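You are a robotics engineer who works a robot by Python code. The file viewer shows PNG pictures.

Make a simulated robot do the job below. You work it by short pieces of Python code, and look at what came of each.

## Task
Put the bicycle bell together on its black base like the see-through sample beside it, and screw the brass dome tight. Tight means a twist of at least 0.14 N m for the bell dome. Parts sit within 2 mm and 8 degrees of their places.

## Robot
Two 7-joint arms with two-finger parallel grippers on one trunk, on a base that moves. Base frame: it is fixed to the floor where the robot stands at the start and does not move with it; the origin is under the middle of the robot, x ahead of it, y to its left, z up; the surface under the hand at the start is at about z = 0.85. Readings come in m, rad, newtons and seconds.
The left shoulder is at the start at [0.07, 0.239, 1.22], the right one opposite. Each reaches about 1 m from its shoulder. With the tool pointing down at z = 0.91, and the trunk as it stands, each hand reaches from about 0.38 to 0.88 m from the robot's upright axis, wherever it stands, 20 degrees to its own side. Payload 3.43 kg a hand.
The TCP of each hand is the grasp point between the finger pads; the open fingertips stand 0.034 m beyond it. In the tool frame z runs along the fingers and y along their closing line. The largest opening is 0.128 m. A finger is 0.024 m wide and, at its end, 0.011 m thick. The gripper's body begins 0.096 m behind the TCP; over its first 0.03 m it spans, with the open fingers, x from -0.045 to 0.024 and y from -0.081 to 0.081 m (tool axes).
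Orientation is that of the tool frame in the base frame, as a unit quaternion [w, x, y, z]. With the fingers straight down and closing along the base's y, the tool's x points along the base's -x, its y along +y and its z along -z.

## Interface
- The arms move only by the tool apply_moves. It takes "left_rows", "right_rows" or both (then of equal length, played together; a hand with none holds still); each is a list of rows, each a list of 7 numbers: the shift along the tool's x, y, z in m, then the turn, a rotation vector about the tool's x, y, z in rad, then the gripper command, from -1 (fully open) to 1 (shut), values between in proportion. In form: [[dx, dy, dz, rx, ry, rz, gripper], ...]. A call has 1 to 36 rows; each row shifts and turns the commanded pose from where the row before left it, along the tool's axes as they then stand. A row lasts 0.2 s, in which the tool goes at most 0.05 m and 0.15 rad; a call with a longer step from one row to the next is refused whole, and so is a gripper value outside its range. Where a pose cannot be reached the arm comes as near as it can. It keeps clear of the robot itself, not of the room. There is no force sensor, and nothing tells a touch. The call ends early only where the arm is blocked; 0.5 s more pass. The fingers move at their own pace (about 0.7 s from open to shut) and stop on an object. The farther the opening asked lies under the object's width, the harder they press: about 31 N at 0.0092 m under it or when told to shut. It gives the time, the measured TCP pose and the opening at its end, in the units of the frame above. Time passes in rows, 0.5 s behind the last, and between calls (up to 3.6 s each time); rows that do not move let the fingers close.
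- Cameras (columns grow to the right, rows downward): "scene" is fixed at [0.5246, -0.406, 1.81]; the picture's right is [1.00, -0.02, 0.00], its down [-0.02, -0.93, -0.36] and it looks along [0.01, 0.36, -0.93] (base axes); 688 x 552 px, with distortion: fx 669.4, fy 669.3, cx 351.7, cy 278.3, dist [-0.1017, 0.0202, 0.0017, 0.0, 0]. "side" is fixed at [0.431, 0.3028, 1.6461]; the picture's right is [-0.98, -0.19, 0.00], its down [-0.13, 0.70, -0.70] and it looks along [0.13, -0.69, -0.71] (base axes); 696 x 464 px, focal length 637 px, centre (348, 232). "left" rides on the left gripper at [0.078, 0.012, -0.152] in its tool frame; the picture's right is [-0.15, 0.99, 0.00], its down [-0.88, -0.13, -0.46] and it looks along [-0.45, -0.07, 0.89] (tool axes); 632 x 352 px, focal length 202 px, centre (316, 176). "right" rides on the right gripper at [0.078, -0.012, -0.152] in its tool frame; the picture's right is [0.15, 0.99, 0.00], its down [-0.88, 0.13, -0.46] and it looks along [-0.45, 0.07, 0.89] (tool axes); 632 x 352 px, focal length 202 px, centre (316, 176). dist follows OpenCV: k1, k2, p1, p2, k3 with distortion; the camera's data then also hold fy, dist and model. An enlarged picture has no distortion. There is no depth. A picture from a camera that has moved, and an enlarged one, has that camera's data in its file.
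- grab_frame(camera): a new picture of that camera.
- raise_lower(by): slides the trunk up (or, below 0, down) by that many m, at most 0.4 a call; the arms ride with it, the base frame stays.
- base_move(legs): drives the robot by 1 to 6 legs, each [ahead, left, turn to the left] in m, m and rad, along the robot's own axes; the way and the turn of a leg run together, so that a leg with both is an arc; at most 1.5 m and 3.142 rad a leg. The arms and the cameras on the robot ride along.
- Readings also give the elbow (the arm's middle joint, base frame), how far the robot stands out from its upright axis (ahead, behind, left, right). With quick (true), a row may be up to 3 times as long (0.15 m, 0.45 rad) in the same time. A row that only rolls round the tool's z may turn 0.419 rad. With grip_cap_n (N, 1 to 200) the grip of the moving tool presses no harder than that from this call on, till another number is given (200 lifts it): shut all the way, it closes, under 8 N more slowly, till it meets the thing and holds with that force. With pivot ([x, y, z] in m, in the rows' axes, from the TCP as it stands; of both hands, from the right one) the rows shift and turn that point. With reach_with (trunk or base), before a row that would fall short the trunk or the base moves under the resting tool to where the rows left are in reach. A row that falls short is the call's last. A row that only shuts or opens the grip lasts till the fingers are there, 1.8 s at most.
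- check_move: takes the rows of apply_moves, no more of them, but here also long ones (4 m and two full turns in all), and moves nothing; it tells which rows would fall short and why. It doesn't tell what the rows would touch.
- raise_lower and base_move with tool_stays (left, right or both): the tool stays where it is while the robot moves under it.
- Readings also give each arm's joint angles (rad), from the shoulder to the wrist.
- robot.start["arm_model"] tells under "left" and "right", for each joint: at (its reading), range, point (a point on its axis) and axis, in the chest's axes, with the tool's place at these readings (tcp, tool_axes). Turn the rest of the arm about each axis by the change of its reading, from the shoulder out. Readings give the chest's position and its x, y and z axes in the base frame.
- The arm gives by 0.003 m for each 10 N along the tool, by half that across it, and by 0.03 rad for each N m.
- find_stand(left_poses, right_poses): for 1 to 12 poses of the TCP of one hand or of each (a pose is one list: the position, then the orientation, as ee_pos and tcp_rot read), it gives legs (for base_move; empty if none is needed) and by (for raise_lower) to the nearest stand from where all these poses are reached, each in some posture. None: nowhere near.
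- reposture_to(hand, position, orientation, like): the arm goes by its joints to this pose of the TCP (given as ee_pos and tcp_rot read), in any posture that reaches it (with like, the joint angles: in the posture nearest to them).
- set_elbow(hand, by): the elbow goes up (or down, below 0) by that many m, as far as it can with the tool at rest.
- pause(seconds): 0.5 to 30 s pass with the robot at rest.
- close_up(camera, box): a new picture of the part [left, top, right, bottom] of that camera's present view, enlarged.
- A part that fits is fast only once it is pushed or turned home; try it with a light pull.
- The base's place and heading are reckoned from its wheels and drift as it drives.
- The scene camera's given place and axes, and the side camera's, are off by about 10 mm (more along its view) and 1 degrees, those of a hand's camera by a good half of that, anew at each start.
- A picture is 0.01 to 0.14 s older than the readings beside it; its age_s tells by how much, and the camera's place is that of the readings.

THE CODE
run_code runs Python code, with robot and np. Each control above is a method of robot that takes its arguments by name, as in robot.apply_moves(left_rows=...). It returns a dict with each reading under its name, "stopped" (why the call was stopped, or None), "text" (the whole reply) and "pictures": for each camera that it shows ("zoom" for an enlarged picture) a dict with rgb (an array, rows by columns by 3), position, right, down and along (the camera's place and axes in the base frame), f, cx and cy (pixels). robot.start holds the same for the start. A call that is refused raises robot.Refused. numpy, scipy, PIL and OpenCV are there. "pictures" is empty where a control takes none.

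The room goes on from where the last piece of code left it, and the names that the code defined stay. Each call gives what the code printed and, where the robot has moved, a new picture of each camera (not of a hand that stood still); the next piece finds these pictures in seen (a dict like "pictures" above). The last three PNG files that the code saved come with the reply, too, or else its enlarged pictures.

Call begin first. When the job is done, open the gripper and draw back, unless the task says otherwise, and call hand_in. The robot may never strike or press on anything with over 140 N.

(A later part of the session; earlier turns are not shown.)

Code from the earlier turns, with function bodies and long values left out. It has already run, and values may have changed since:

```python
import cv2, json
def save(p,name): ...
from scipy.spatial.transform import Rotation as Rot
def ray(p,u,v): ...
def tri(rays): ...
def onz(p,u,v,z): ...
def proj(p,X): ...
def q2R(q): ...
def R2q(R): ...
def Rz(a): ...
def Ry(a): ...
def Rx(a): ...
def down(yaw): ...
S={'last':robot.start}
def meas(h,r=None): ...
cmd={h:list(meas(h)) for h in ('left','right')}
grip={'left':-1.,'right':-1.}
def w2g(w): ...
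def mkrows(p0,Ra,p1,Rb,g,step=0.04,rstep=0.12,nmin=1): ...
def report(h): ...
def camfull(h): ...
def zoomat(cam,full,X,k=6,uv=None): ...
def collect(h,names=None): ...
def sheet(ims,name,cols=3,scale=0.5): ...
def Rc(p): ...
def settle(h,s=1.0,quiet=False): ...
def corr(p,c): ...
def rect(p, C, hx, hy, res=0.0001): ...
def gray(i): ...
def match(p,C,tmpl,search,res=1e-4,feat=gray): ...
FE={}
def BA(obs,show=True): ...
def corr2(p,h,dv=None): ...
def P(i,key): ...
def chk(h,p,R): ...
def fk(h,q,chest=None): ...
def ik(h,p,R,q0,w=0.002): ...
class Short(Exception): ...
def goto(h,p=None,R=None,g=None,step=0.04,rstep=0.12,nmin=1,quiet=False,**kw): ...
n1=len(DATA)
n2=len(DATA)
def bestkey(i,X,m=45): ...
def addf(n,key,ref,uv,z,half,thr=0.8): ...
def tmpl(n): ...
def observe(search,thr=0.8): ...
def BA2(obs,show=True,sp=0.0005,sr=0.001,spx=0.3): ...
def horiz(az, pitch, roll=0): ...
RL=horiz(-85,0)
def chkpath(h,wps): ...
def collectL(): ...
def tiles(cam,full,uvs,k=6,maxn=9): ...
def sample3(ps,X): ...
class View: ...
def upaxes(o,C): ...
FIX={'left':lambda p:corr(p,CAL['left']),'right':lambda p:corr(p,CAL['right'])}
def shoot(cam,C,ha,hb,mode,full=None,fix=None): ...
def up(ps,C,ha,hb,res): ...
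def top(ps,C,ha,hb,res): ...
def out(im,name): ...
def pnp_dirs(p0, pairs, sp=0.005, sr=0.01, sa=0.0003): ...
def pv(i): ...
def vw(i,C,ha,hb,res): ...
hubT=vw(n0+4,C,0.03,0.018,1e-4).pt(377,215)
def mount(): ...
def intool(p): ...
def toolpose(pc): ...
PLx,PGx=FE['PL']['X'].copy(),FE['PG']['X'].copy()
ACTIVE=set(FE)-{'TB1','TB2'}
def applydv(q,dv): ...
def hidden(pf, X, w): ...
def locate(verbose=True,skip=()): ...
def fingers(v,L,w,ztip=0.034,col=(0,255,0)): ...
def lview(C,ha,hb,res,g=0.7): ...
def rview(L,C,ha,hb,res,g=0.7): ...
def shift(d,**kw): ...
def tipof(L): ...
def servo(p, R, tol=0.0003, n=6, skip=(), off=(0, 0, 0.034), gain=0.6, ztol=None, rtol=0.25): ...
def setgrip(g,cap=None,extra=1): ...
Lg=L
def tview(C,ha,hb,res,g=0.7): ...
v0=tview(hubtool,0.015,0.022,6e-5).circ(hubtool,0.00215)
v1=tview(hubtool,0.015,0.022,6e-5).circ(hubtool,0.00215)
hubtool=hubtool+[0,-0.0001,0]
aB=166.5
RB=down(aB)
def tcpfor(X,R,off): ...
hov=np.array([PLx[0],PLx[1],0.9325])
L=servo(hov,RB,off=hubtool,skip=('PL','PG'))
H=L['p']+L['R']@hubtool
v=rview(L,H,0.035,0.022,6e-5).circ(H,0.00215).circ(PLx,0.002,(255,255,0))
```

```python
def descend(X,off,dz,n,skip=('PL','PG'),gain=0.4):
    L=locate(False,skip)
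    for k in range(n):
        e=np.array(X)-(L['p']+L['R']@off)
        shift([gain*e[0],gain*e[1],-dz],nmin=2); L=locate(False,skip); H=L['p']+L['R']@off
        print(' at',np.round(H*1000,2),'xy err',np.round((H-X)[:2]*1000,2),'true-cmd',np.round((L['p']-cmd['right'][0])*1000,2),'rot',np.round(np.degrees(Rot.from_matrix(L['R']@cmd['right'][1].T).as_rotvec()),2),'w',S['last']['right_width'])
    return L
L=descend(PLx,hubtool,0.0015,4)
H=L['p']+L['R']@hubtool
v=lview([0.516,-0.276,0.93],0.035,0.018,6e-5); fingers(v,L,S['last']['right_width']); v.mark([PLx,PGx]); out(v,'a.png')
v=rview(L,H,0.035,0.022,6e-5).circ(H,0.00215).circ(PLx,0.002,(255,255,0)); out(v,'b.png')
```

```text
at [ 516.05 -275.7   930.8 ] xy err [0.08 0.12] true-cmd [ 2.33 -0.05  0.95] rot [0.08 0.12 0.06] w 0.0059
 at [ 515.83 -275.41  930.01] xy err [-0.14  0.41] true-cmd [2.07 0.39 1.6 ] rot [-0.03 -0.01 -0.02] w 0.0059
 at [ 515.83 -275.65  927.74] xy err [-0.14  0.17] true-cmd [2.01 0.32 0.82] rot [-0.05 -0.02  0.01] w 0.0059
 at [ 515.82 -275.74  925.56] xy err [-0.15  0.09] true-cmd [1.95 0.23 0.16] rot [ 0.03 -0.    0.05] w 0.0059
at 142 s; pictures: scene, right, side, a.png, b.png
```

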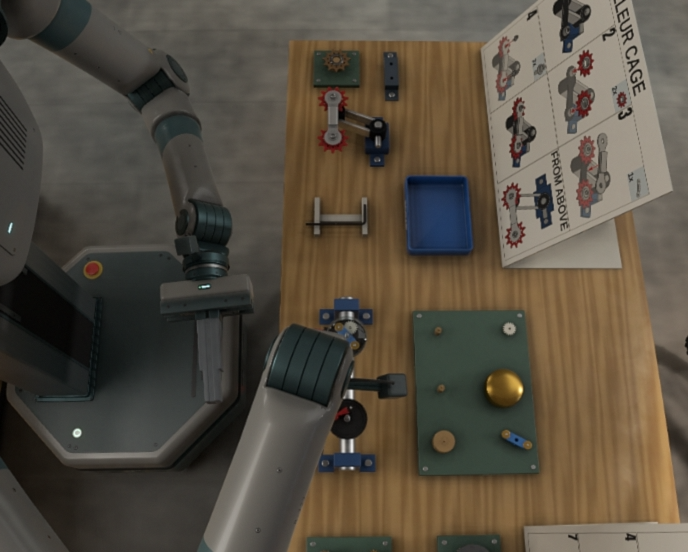

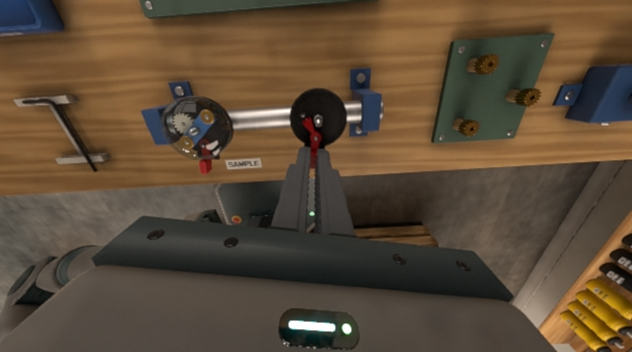

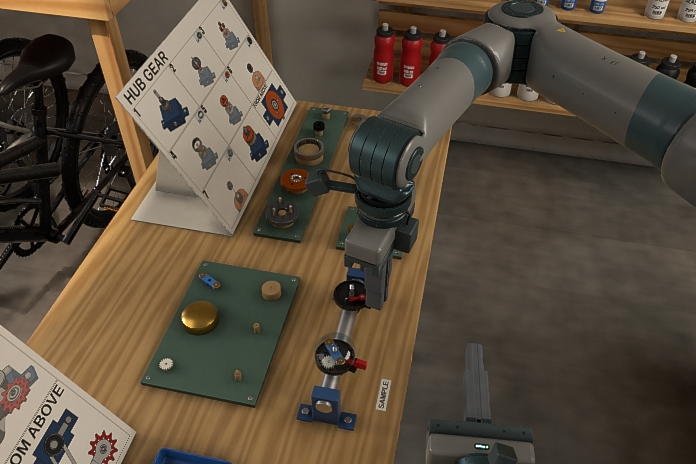

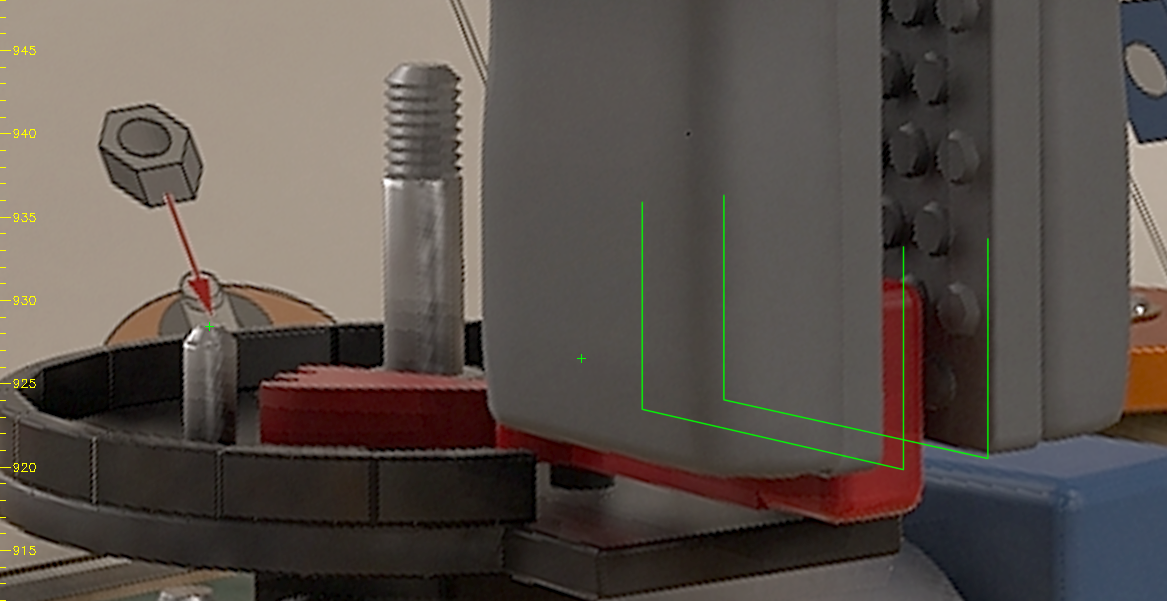

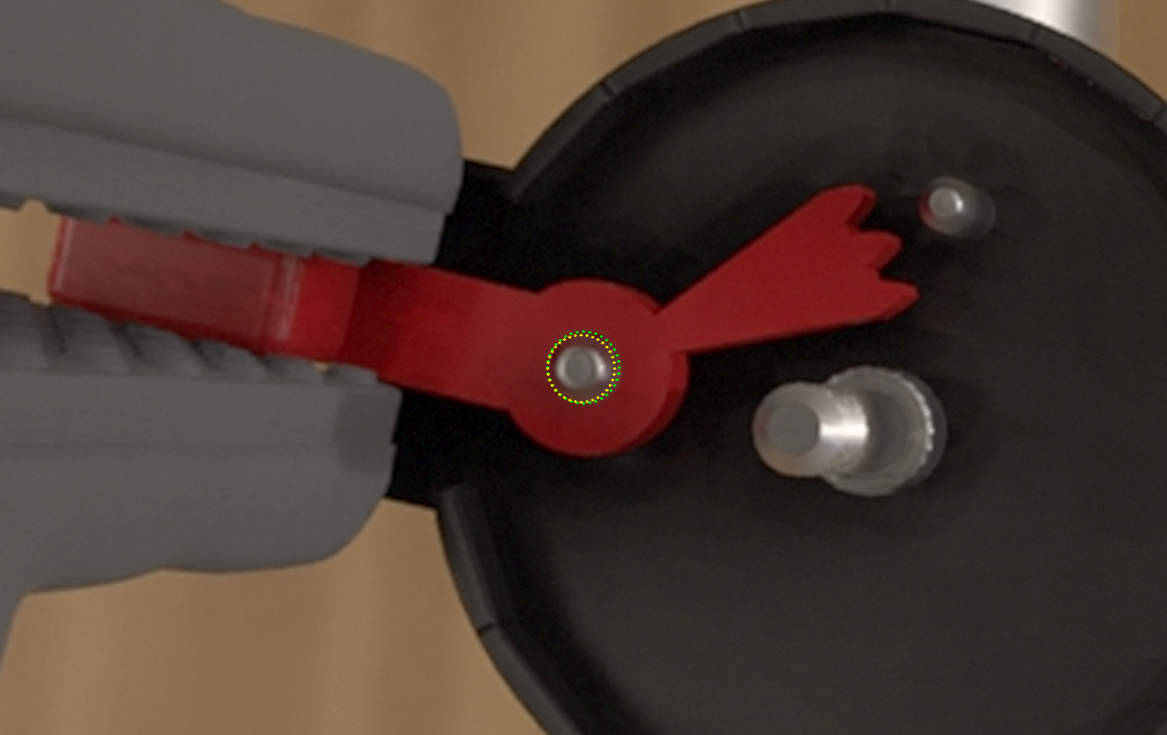

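```python
L=descend(PLx,hubtool,0.001,4)
H=L['p']+L['R']@hubtool
v=lview([0.516,-0.276,0.93],0.035,0.018,6e-5); fingers(v,L,S['last']['right_width']); v.mark([PLx,PGx]); out(v,'a.png')
v=rview(L,H,0.035,0.022,6e-5).circ(H,0.00215).circ(PLx,0.002,(255,255,0)); out(v,'b.png')
```

```text
at [ 515.8  -275.69  925.35] xy err [-0.17  0.13] true-cmd [1.91 0.31 0.98] rot [0.04 0.07 0.04] w 0.0059
 at [ 515.96 -275.65  924.31] xy err [-0.01  0.17] true-cmd [2.02 0.38 0.95] rot [0.06 0.1  0.07] w 0.0059
 at [ 515.88 -275.65  923.43] xy err [-0.09  0.17] true-cmd [1.82 0.48 0.99] rot [ 0.05 -0.1   0.02] w 0.0059
 at [ 515.89 -275.62  923.44] xy err [-0.08  0.2 ] true-cmd [1.76 0.6  1.98] rot [ 0.01 -0.16  0.02] w 0.0059
at 145 s; pictures: scene, left, side, a.png, b.png
```

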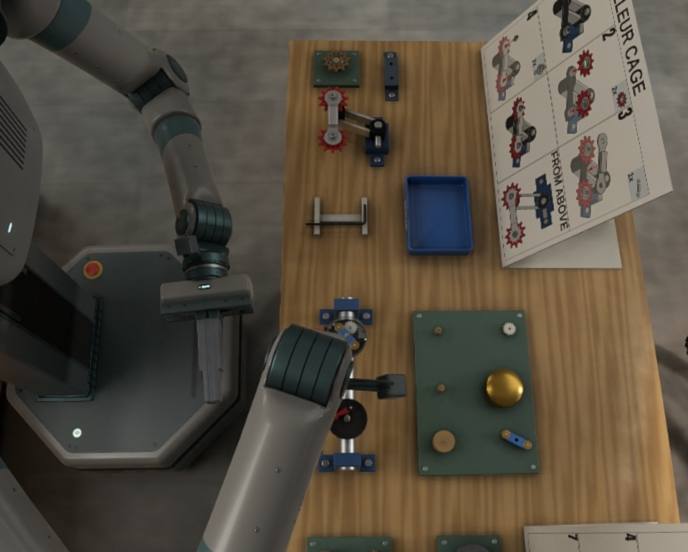

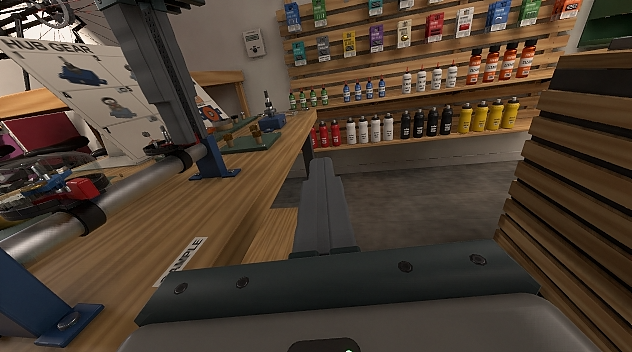

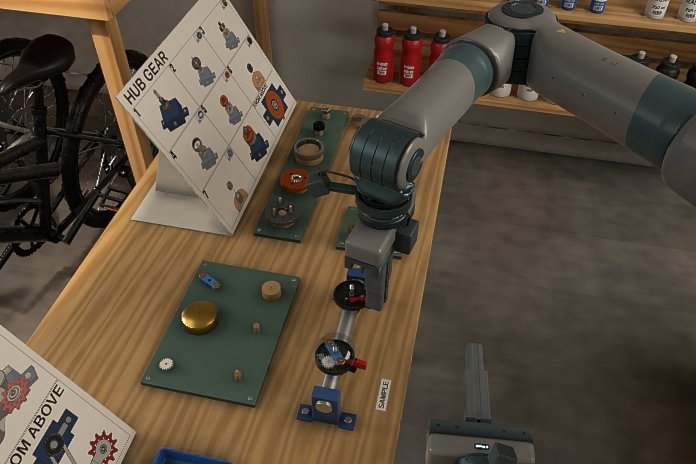

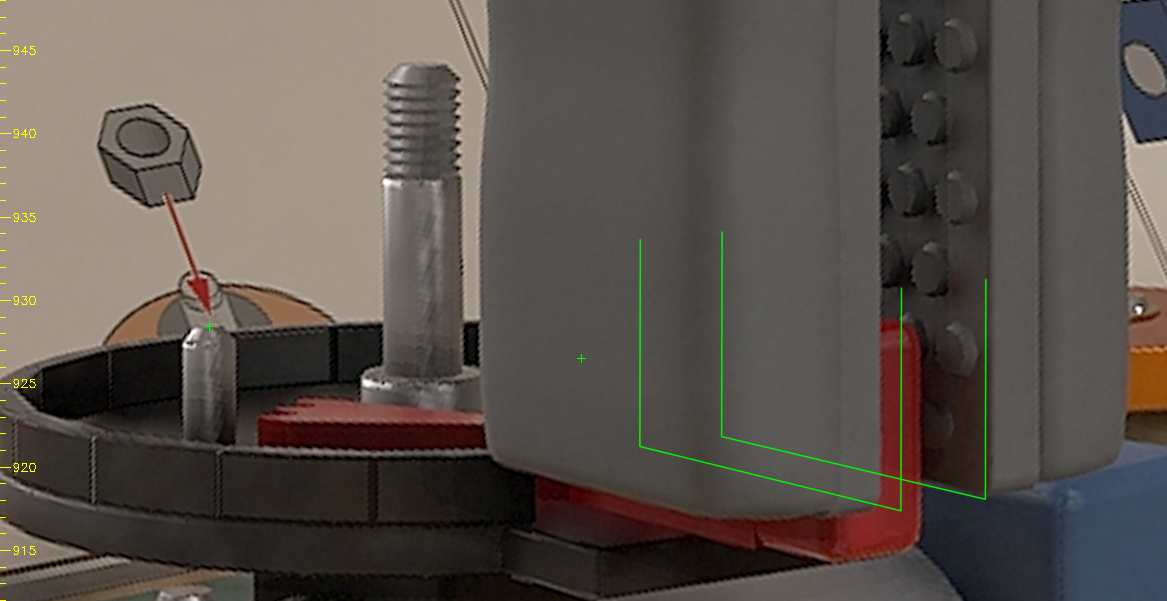

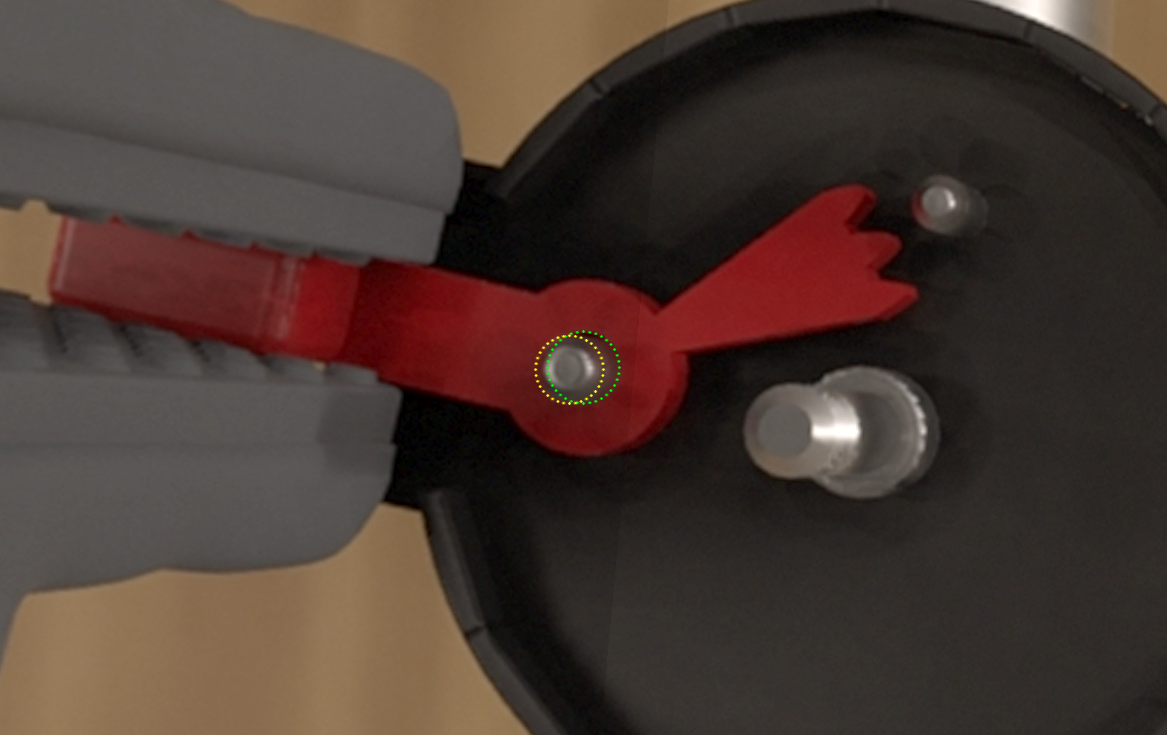

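```python
shift([0,0,0.0008])
setgrip(w2g(0.016))
shift([0,0,0.012],step=0.003); shift([0,0,0.02],step=0.01)
L=locate()
v=lview([0.516,-0.276,0.93],0.035,0.018,6e-5); v.mark([PLx,PGx]); out(v,'a.png')
H=np.array([PLx[0],PLx[1],0.9224])
v=rview(L,H,0.035,0.022,6e-5).circ(H,0.00215); out(v,'b.png')
```

```text
width 0.0163 stopped None []
loc [ 494.31 -270.32  988.41] vs cmd [1.79 0.78 0.61] rot [ 0.1  -0.01  0.08] | BS1:0.1 BS2:0.1 BS3:0.1 L1:0.1 L2:0.1 PG:0.0 PL:0.1 SG:0.1 TS4:0.0
at 148 s; pictures: scene, right, side, a.png, b.png
```

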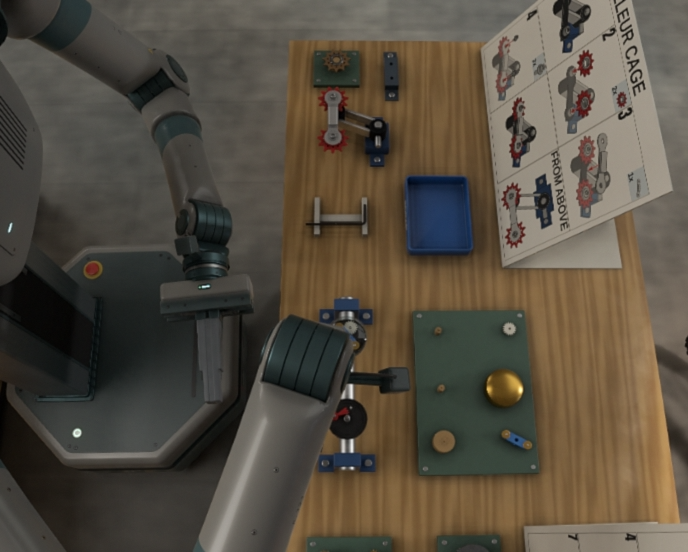

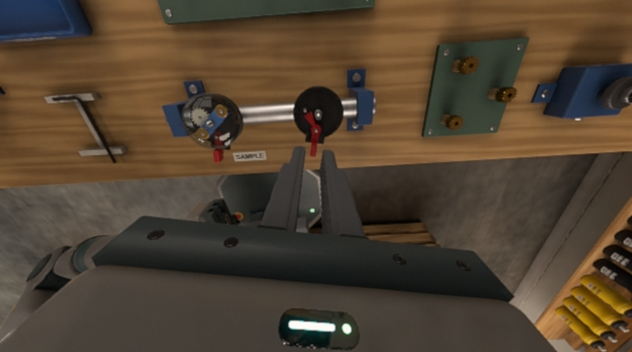

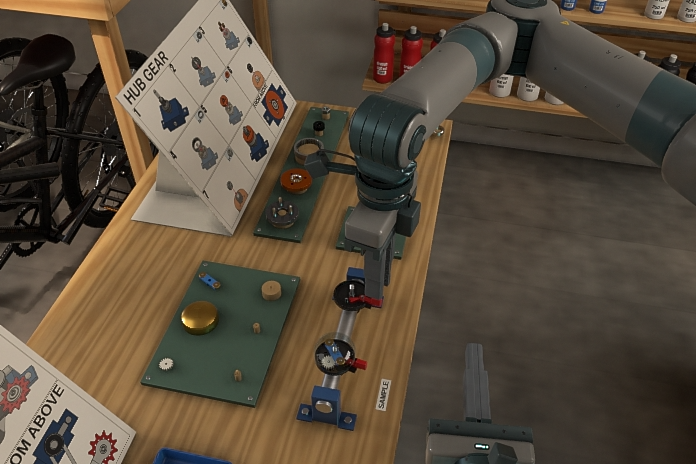

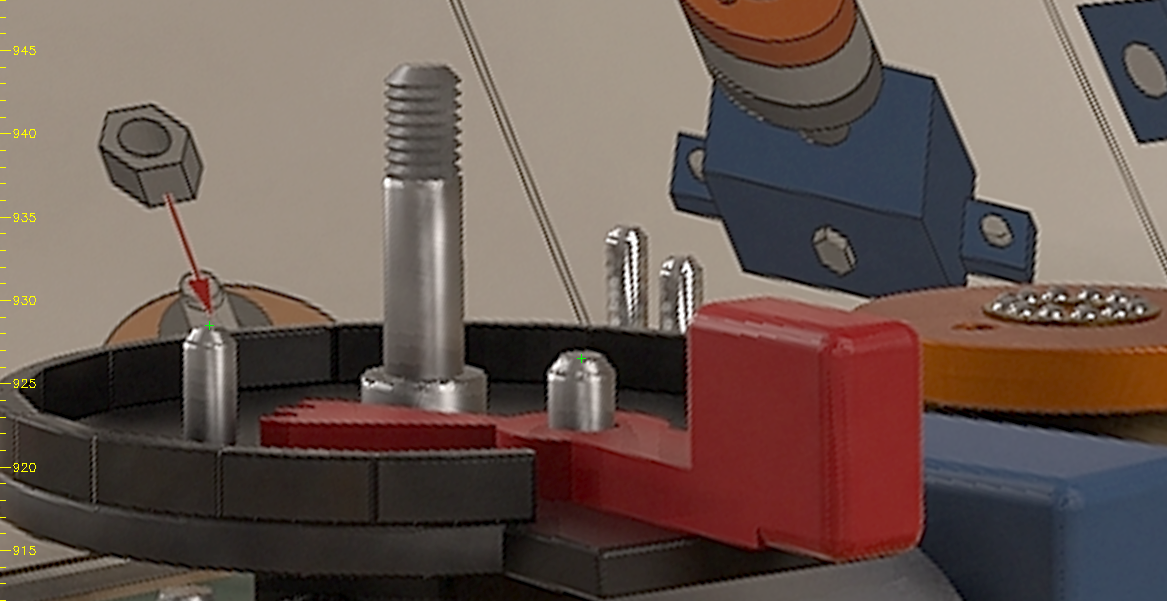

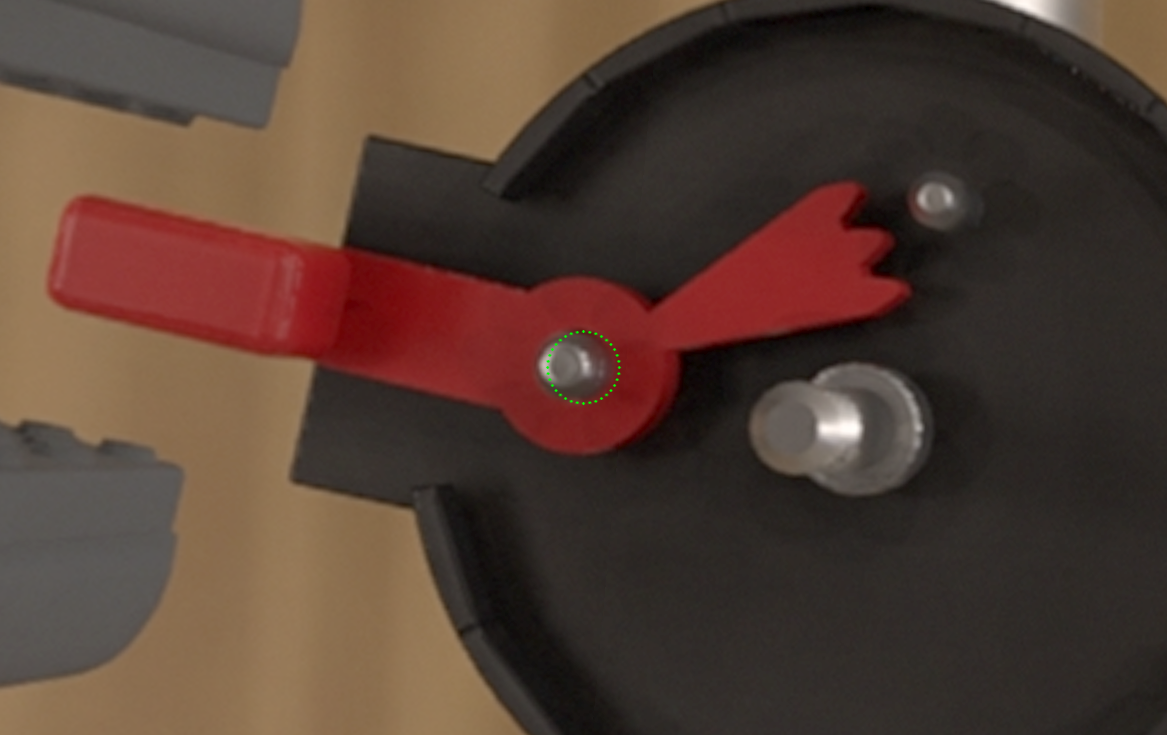

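```python
lever_view=v
G=FE['G']['X'].copy()
vg=top(pv(n1),G,0.013,0.013,5e-5); vg2=top(pv(n1+1),G,0.013,0.013,5e-5)
def holecenter(v,thr=None):
    g=gray(v.raw); m=(g>(thr or (g.max()*0.72))).astype(np.uint8)
    n,lab,st,cen=cv2.connectedComponentsWithStats(m); k=1+np.argmax(st[1:,4]); mm=(lab==k).astype(np.uint8)
    cs,hi=cv2.findContours(mm,cv2.RETR_CCOMP,cv2.CHAIN_APPROX_NONE)
    res=[]
    for c_ in sorted(cs,key=cv2.contourArea,reverse=True)[:2]:
        M=cv2.moments(c_); res.append((v.pt(M['m10']/M['m00'],M['m01']/M['m00']),2*np.sqrt(M['m00']/np.pi)*v.res,cv2.minEnclosingCircle(c_)[1]*2*v.res))
    return res
def teeth(v,C,r0,r1,N=None,arc=(0,360),feat=gray):
    a=np.radians(np.arange(arc[0],arc[1],0.5)); rs=np.linspace(r0,r1,7); g=feat(v.raw)
    X=np.array(C)+rs[:,None,None]*(np.cos(a)[None,:,None]*v.ea+np.sin(a)[None,:,None]*v.eb)
    uv=v.px(X.reshape(-1,3)).astype(np.float32).reshape(7,-1,2); s=cv2.remap(g,uv[...,0],uv[...,1],cv2.INTER_LINEAR).mean(0); s-=s.mean()
    F={n:(s*np.exp(1j*n*a)).mean() for n in range(6,26)}; n=N or max(F,key=lambda k:abs(F[k]))
    return n,(np.degrees(np.angle(F[n]))/n)%(360/n),abs(F[n])
for v in (vg,vg2):
    r_=holecenter(v); print(r_); print(teeth(v,r_[1][0],0.0087,0.0095))
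Gc=holecenter(vg)[1][0]; Gc=(Gc+holecenter(vg2)[1][0])/2; print(Gc)
SG=FE['SG']['X']
vsg=top(pv(n2+4),[SG[0],SG[1],0.9272],0.013,0.013,5e-5); print('sample',teeth(vsg,vsg.C,0.0087,0.0095,18,(-30,130)))
vsg2=top(pv(n2+5),[SG[0],SG[1],0.9272],0.013,0.013,5e-5); print('sample',teeth(vsg2,vsg2.C,0.0087,0.0095,18,(-30,130)))
sheet([vg.mark([Gc]).im,vg2.mark([Gc]).im,vsg.gam(0.7).mark([vsg.C]).im,vsg2.gam(0.7).mark([vsg2.C]).im],'a.png',cols=2,scale=1)
```

```text
[(array([ 0.7781, -0.1478,  0.8666]), np.float64(0.017296482913532696), 0.019578160095214844), (array([ 0.7781, -0.1478,  0.8666]), np.float64(0.0037315500761895084), 0.0038121463775634768)]
(18, np.float64(15.780623185462382), np.float64(30.92259700217022))
[(array([ 0.7781, -0.1477,  0.8666]), np.float64(0.017277563322471743), 0.019498667907714845), (array([ 0.7781, -0.1477,  0.8666]), np.float64(0.0037500574357734674), 0.0038623931884765625)]
(18, np.float64(15.63632752941059), np.float64(27.558462402727496))
[ 0.7781 -0.1477  0.8666]
sample (18, np.float64(2.7290291050709348), np.float64(27.76068899273683))
sample (18, np.float64(2.6733813860755102), np.float64(24.94210695271816))
at 148 s; pictures: a.png
```

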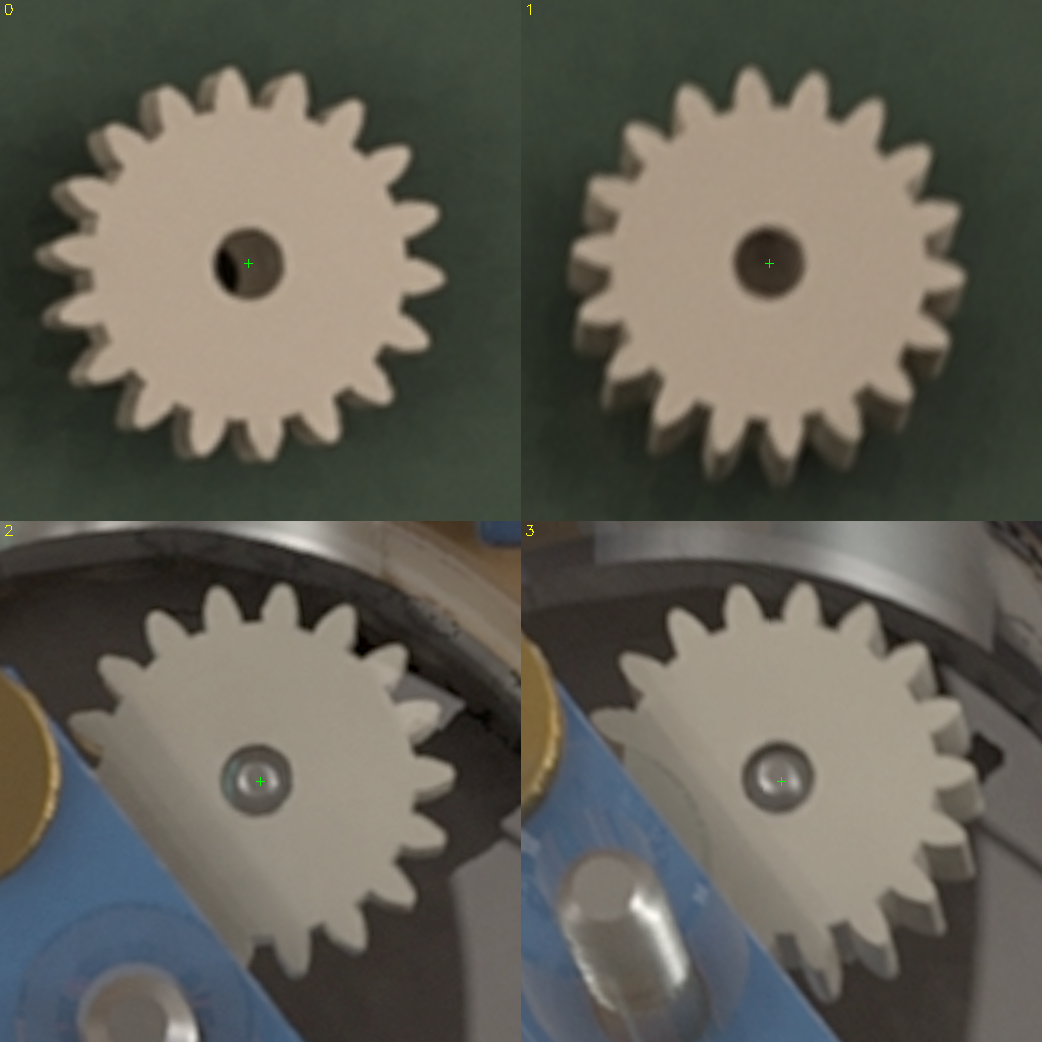

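```python
aG=55.7; RG=down(aG)
shift([0,0,0.03]); 
goto('right',[0.64,-0.24,1.02],down(110),g=w2g(0.03),quiet=True)
goto('right',[Gc[0],Gc[1],0.96],RG,quiet=True)
tipG=Gc-[0,0,0.0043]
goto('right',tipG+[0,0,0.034+0.015],RG,step=0.015)
L=servo(tipG+[0,0,0.015],RG,tol=0.0007)
shift([0,0,-0.013],step=0.004)
L=servo(tipG,RG,ztol=0.0003,n=8)
v=rview(L,Gc,0.035,0.025,7e-5); fingers(v,L,0.03); v.circ(Gc,0.0018); out(v,'a.png'); L=locate()
```

```text
right pos [ 0.7783 -0.1453  0.9132] err mm [0.23 2.44 1.89] rot err deg [ 0.1   0.31 -0.01] w 0.0305 stopped None
 servo err mm [-1.08 -2.7  -0.  ] deg [-0.21 -0.21 -0.09]
 servo err mm [-0.16  0.45 -0.68] deg [-0.26 -0.09 -0.02]
 servo err mm [ 0.33  0.73 -1.1 ] deg [-0.25 -0.14 -0.05]
 servo err mm [-0.15  0.13 -0.93] deg [-0.26 -0.12 -0.05]
 servo err mm [-0.23  0.01 -0.83] deg [-0.26 -0.11 -0.04]
 servo err mm [ 0.46 -0.62 -0.25] deg [ 0.18 -0.19 -0.06]
 servo err mm [ 0.34  0.43 -0.49] deg [ 0.26 -0.18 -0.06]
 servo err mm [-1.25  1.13 -0.01] deg [ 0.33 -0.25 -0.06]
 servo err mm [-0.46  1.33  0.4 ] deg [-0.23 -0.26 -0.06]
 servo err mm [0.33 0.01 0.49] deg [-0.14  0.13 -0.01]
 servo err mm [ 0.24 -0.49  0.6 ] deg [-0.14  0.17 -0.03]
loc [ 777.74 -147.33  895.71] vs cmd [ 1.2   1.24 -0.97] rot [ 0.1  -0.04  0.03] | BS3:0.2 G:0.1 TS3:0.0 TS4:0.3
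at 162 s; pictures: scene, right, left, side, a.png
```

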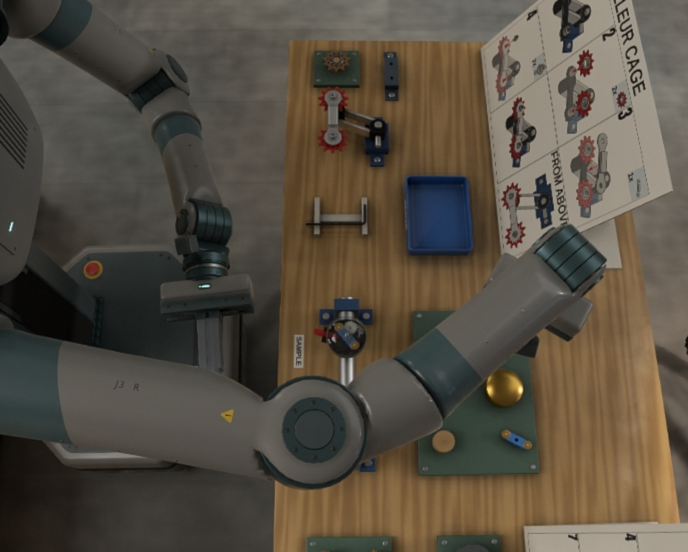

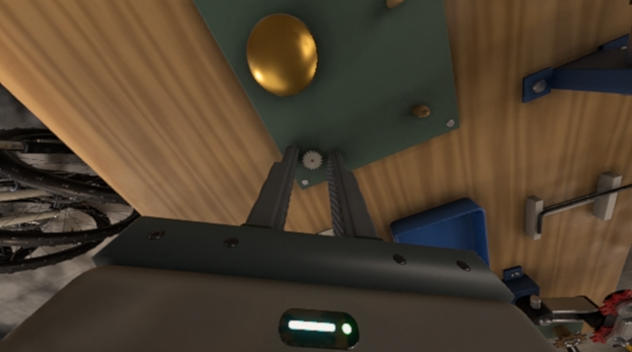

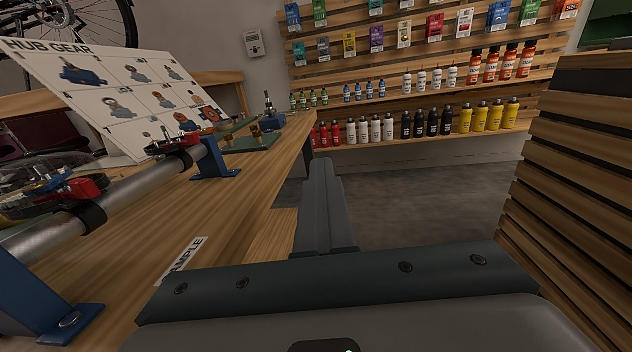

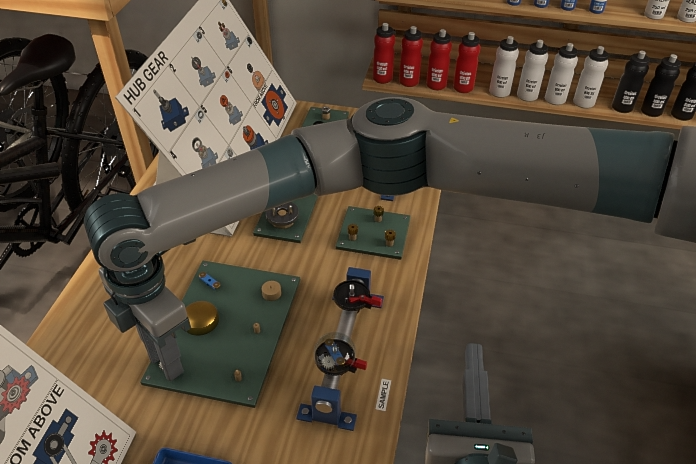

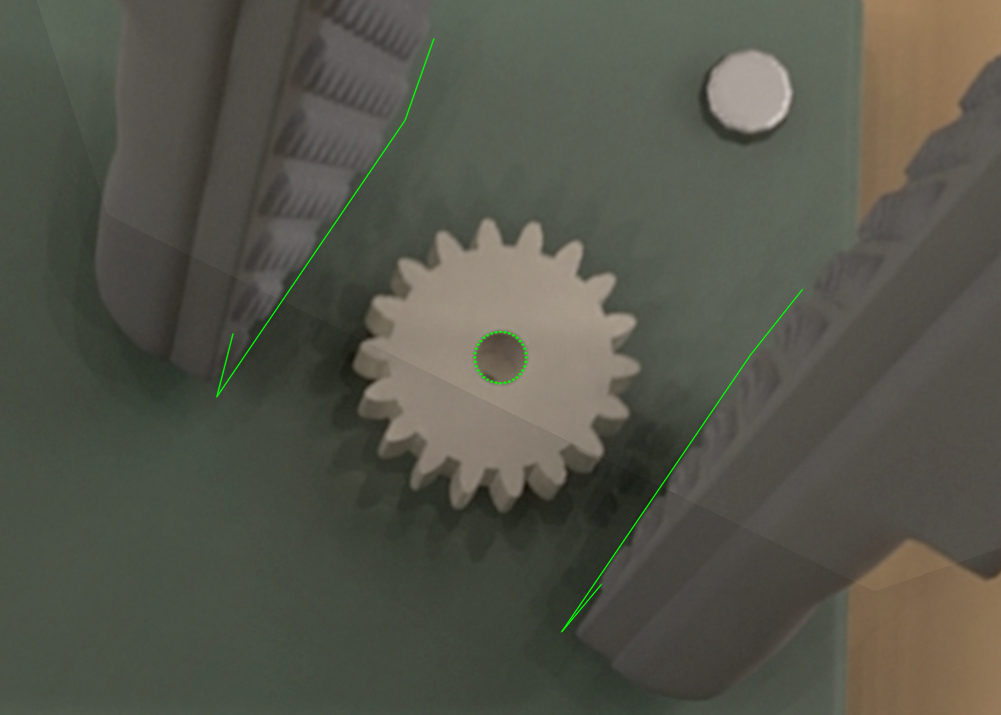

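```python
ACTIVE.discard('G')
setgrip(1.0,10); settle('right',0.5)
L=locate(); Lg=L
geartool=L['R'].T@(Gc-L['p']); print(geartool)
v0=tview(geartool,0.018,0.018,6e-5).circ(geartool,0.0018)
shift([0,0,0.006],step=0.002); shift([0,0,0.02],step=0.005)
v1=tview(geartool,0.018,0.018,6e-5).circ(geartool,0.0018)
sheet([v0.im,v1.im],'a.png',cols=2,scale=1); report('right')
```

```text
width 0.0187 stopped None []
right pos [ 0.7776 -0.1472  0.8977] err mm [1.06 1.37 1.02] rot err deg [ 0.22  0.14 -0.01] w 0.0187 stopped None
loc [ 777.9  -147.41  896.37] vs cmd [ 1.35  1.17 -0.31] rot [0.25 0.1  0.08] | BS3:0.2 TS3:0.1 TS4:0.4
[ 0.0003 -0.0004  0.0298]
right pos [ 0.7779 -0.1482  0.922 ] err mm [ 1.36  0.37 -0.68] rot err deg [ 0.27  0.03 -0.01] w 0.0187 stopped None
at 166 s; pictures: scene, right, side, a.png
```

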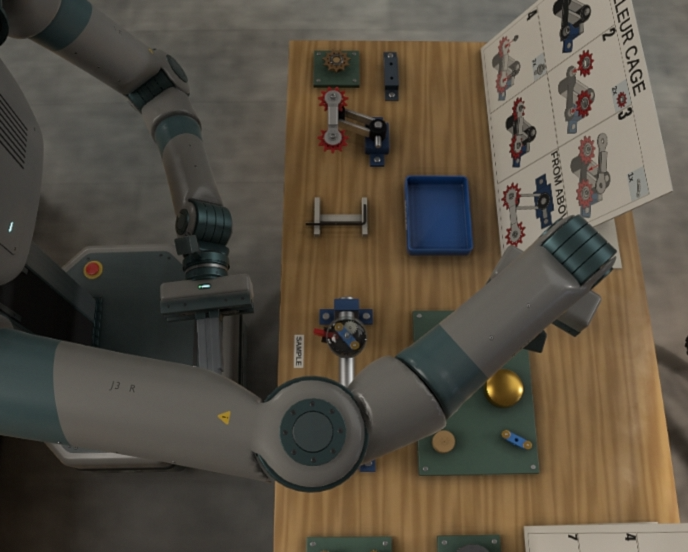

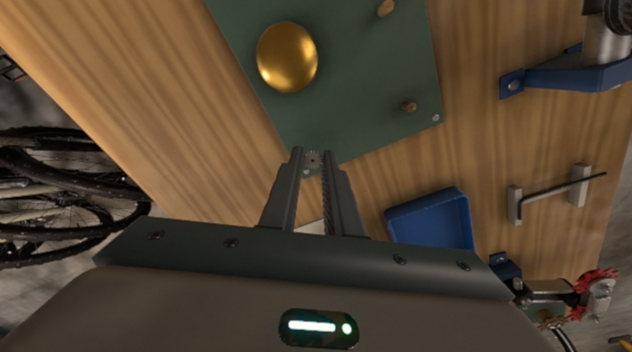

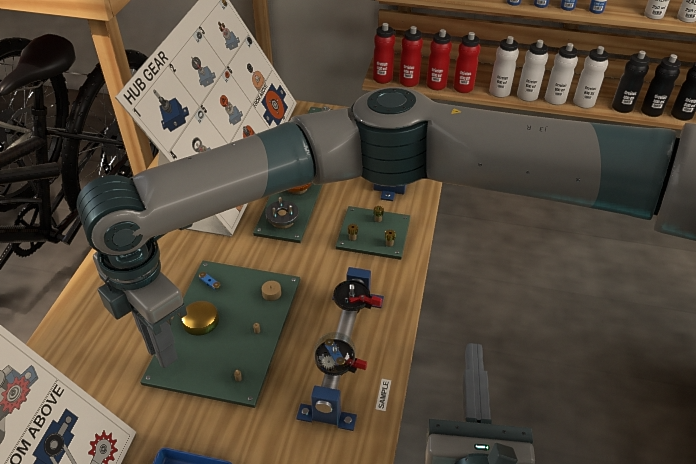

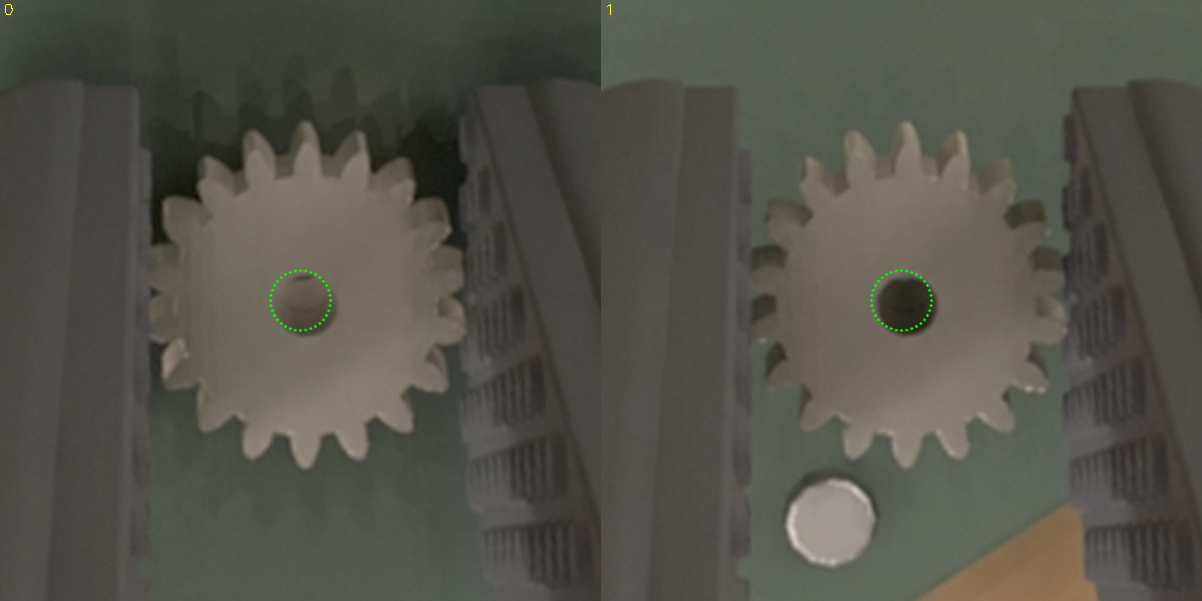

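```python
geartool=np.array([0.0003,-0.00005,0.0291])
shift([0,0,0.10],step=0.025)
Pshow=np.array([0.49,-0.24,0.995]); R1=down(60)
goto('right',tcpfor(Pshow,R1,geartool),R1,step=0.03,quiet=True)
ax=np.cross([0,0,-1.],[np.cos(np.radians(131)),np.sin(np.radians(131)),0]); R2=Rot.from_rotvec(ax*np.radians(40)).as_matrix()@R1
print(R2[:,2]); chk('right',tcpfor(Pshow,R2,geartool),R2)
goto('right',tcpfor(Pshow,R2,geartool),R2,rstep=0.08); settle('right',0.5)
L=locate()
Cb=L['p']+L['R']@(geartool+[0,0,0.0086])
ps=[FIX['left'](p) for p in shoot('left',Cb,0.025,0.025,'up')]
v=up(ps,Cb,0.025,0.025,6e-5).gam(0.7).mark([Cb]); out(v,'a.png')
vp=View(ps,Cb,L['R'][:,0],L['R'][:,1],0.014,0.014,4e-5).gam(0.7).mark([Cb]); out(vp,'b.png')
```

```text
[-0.4217  0.4851 -0.766 ]
[ 0.5024 -0.2539  1.0174] every row is in reach
right pos [ 0.5026 -0.2545  1.0185] err mm [ 0.2  -0.64  1.11] rot err deg [-0.07 -0.01  0.18] w 0.0187 stopped None
right pos [ 0.5033 -0.2537  1.0193] err mm [0.9  0.16 1.91] rot err deg [-0.22  0.03  0.23] w 0.0187 stopped None
loc [ 503.76 -253.08 1018.2 ] vs cmd [1.36 0.78 0.81] rot [-0.11  0.03  0.19] | BS1:0.2 BS2:1.3 L1:0.1 L2:0.1 PG:0.1 PL:0.2
at 174 s; pictures: scene, right, left, side, a.png, b.png
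```

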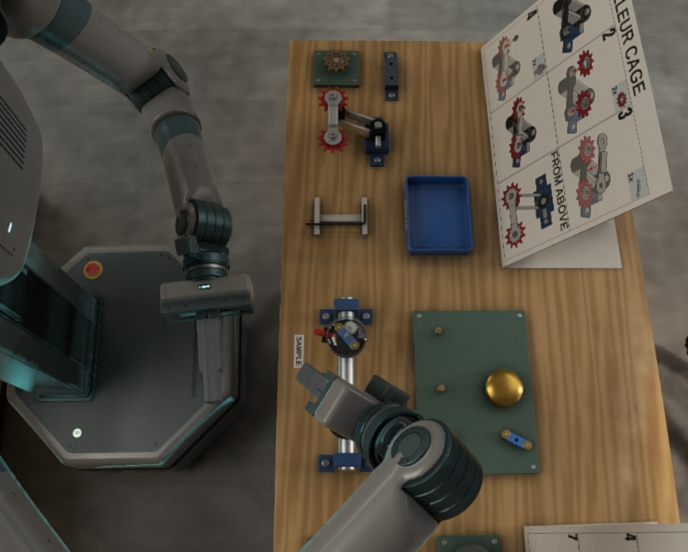

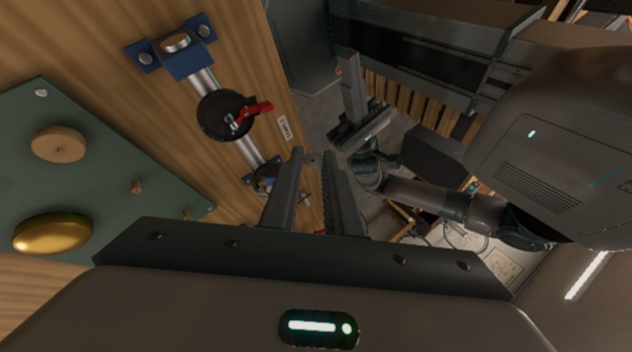

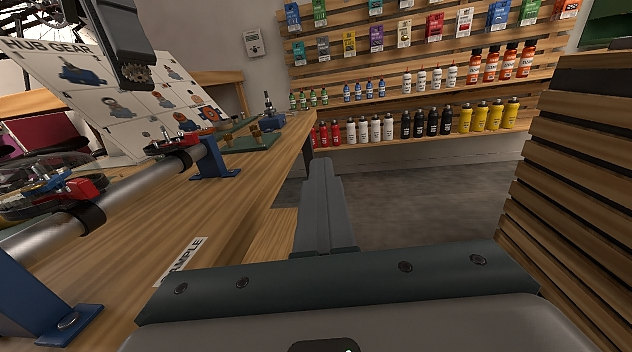

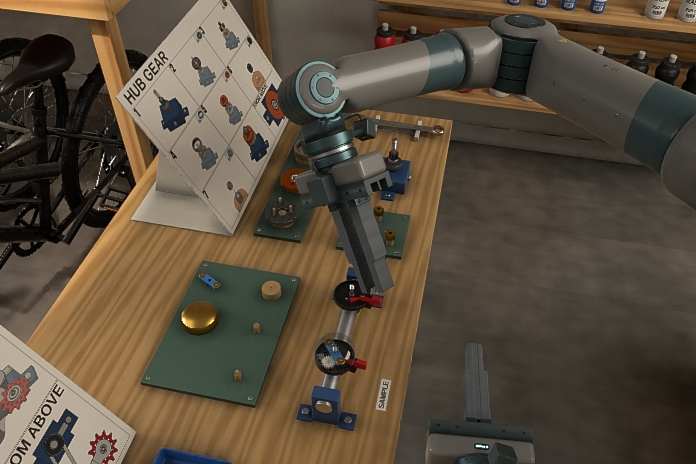

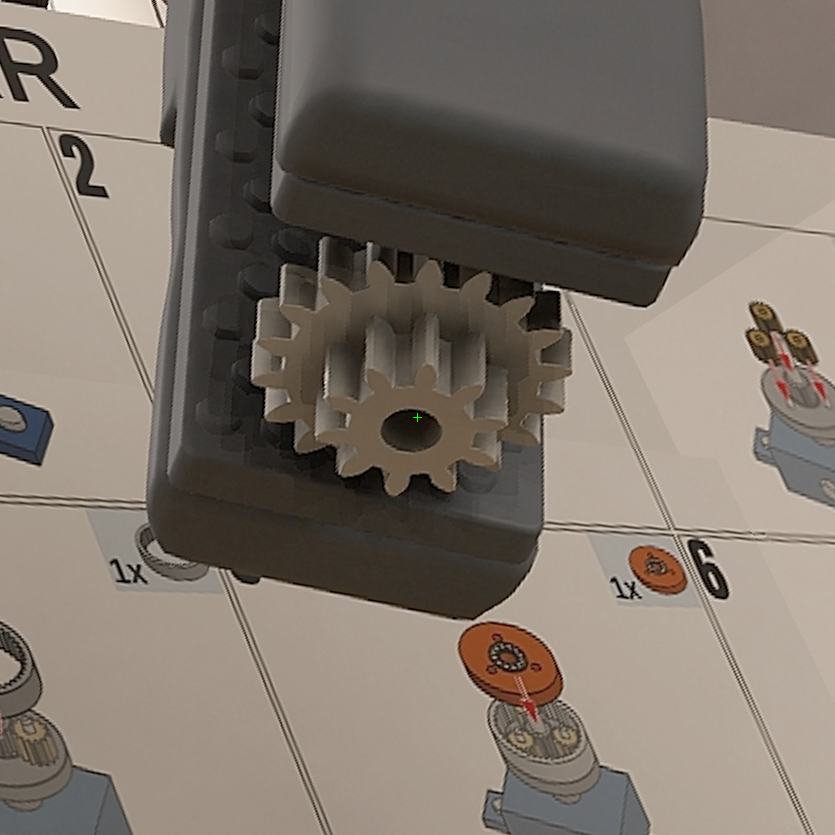

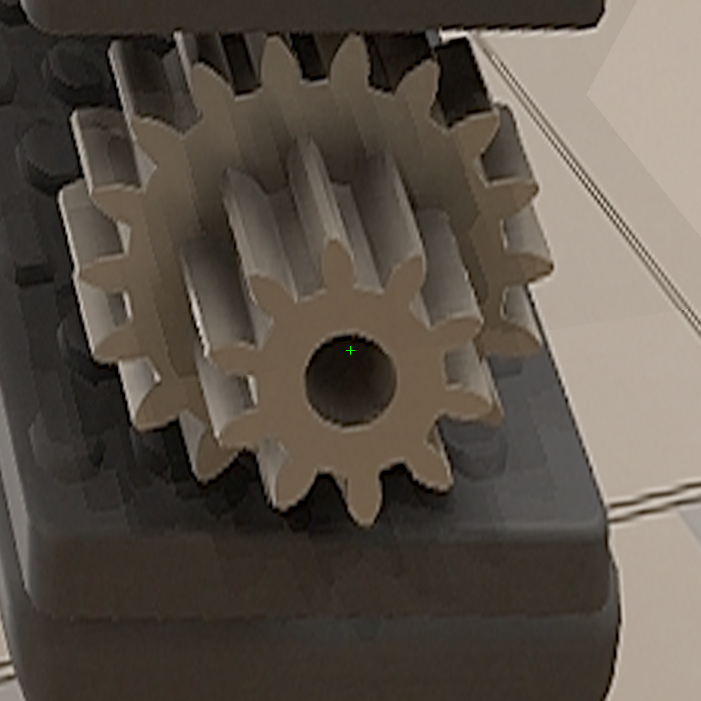

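```python
goto('right',tcpfor(Pshow,R1,geartool),R1,rstep=0.08,quiet=True)
goto('right',tcpfor([0.60,-0.27,1.0],R1,geartool),R1,quiet=True)
# turn the left camera toward the sample (hand stays off the table)
left_home=[cmd['left'][0].copy(),cmd['left'][1].copy()]
goto('left',[0.345,-0.17,0.885],RL); settle('left',0.5)
SGc=vsg.pt(256,257); SGc=(SGc+vsg2.pt(257,256))/2; print(SGc, teeth(vsg,SGc,0.0087,0.0095,18,(-30,130)))
v=lview([SGc[0],SGc[1],0.924],0.022,0.012,4e-5,0.55); v.mark([SGc]); out(v,'a.png'); vsm=v
```

```text
left pos [ 0.3446 -0.1725  0.8851] err mm [-0.4 -2.5  0.1] rot err deg [0.11 0.12 0.16] w 0.0 stopped None
left pos [ 0.3435 -0.1726  0.8859] err mm [-1.5 -2.6  0.9] rot err deg [0.11 0.12 0.16] w 0.0 stopped None
[ 0.5408 -0.1559  0.9272] (18, np.float64(1.571425226445144), np.float64(27.490372011651992))
at 179 s; pictures: scene, right, left, side, a.png
```

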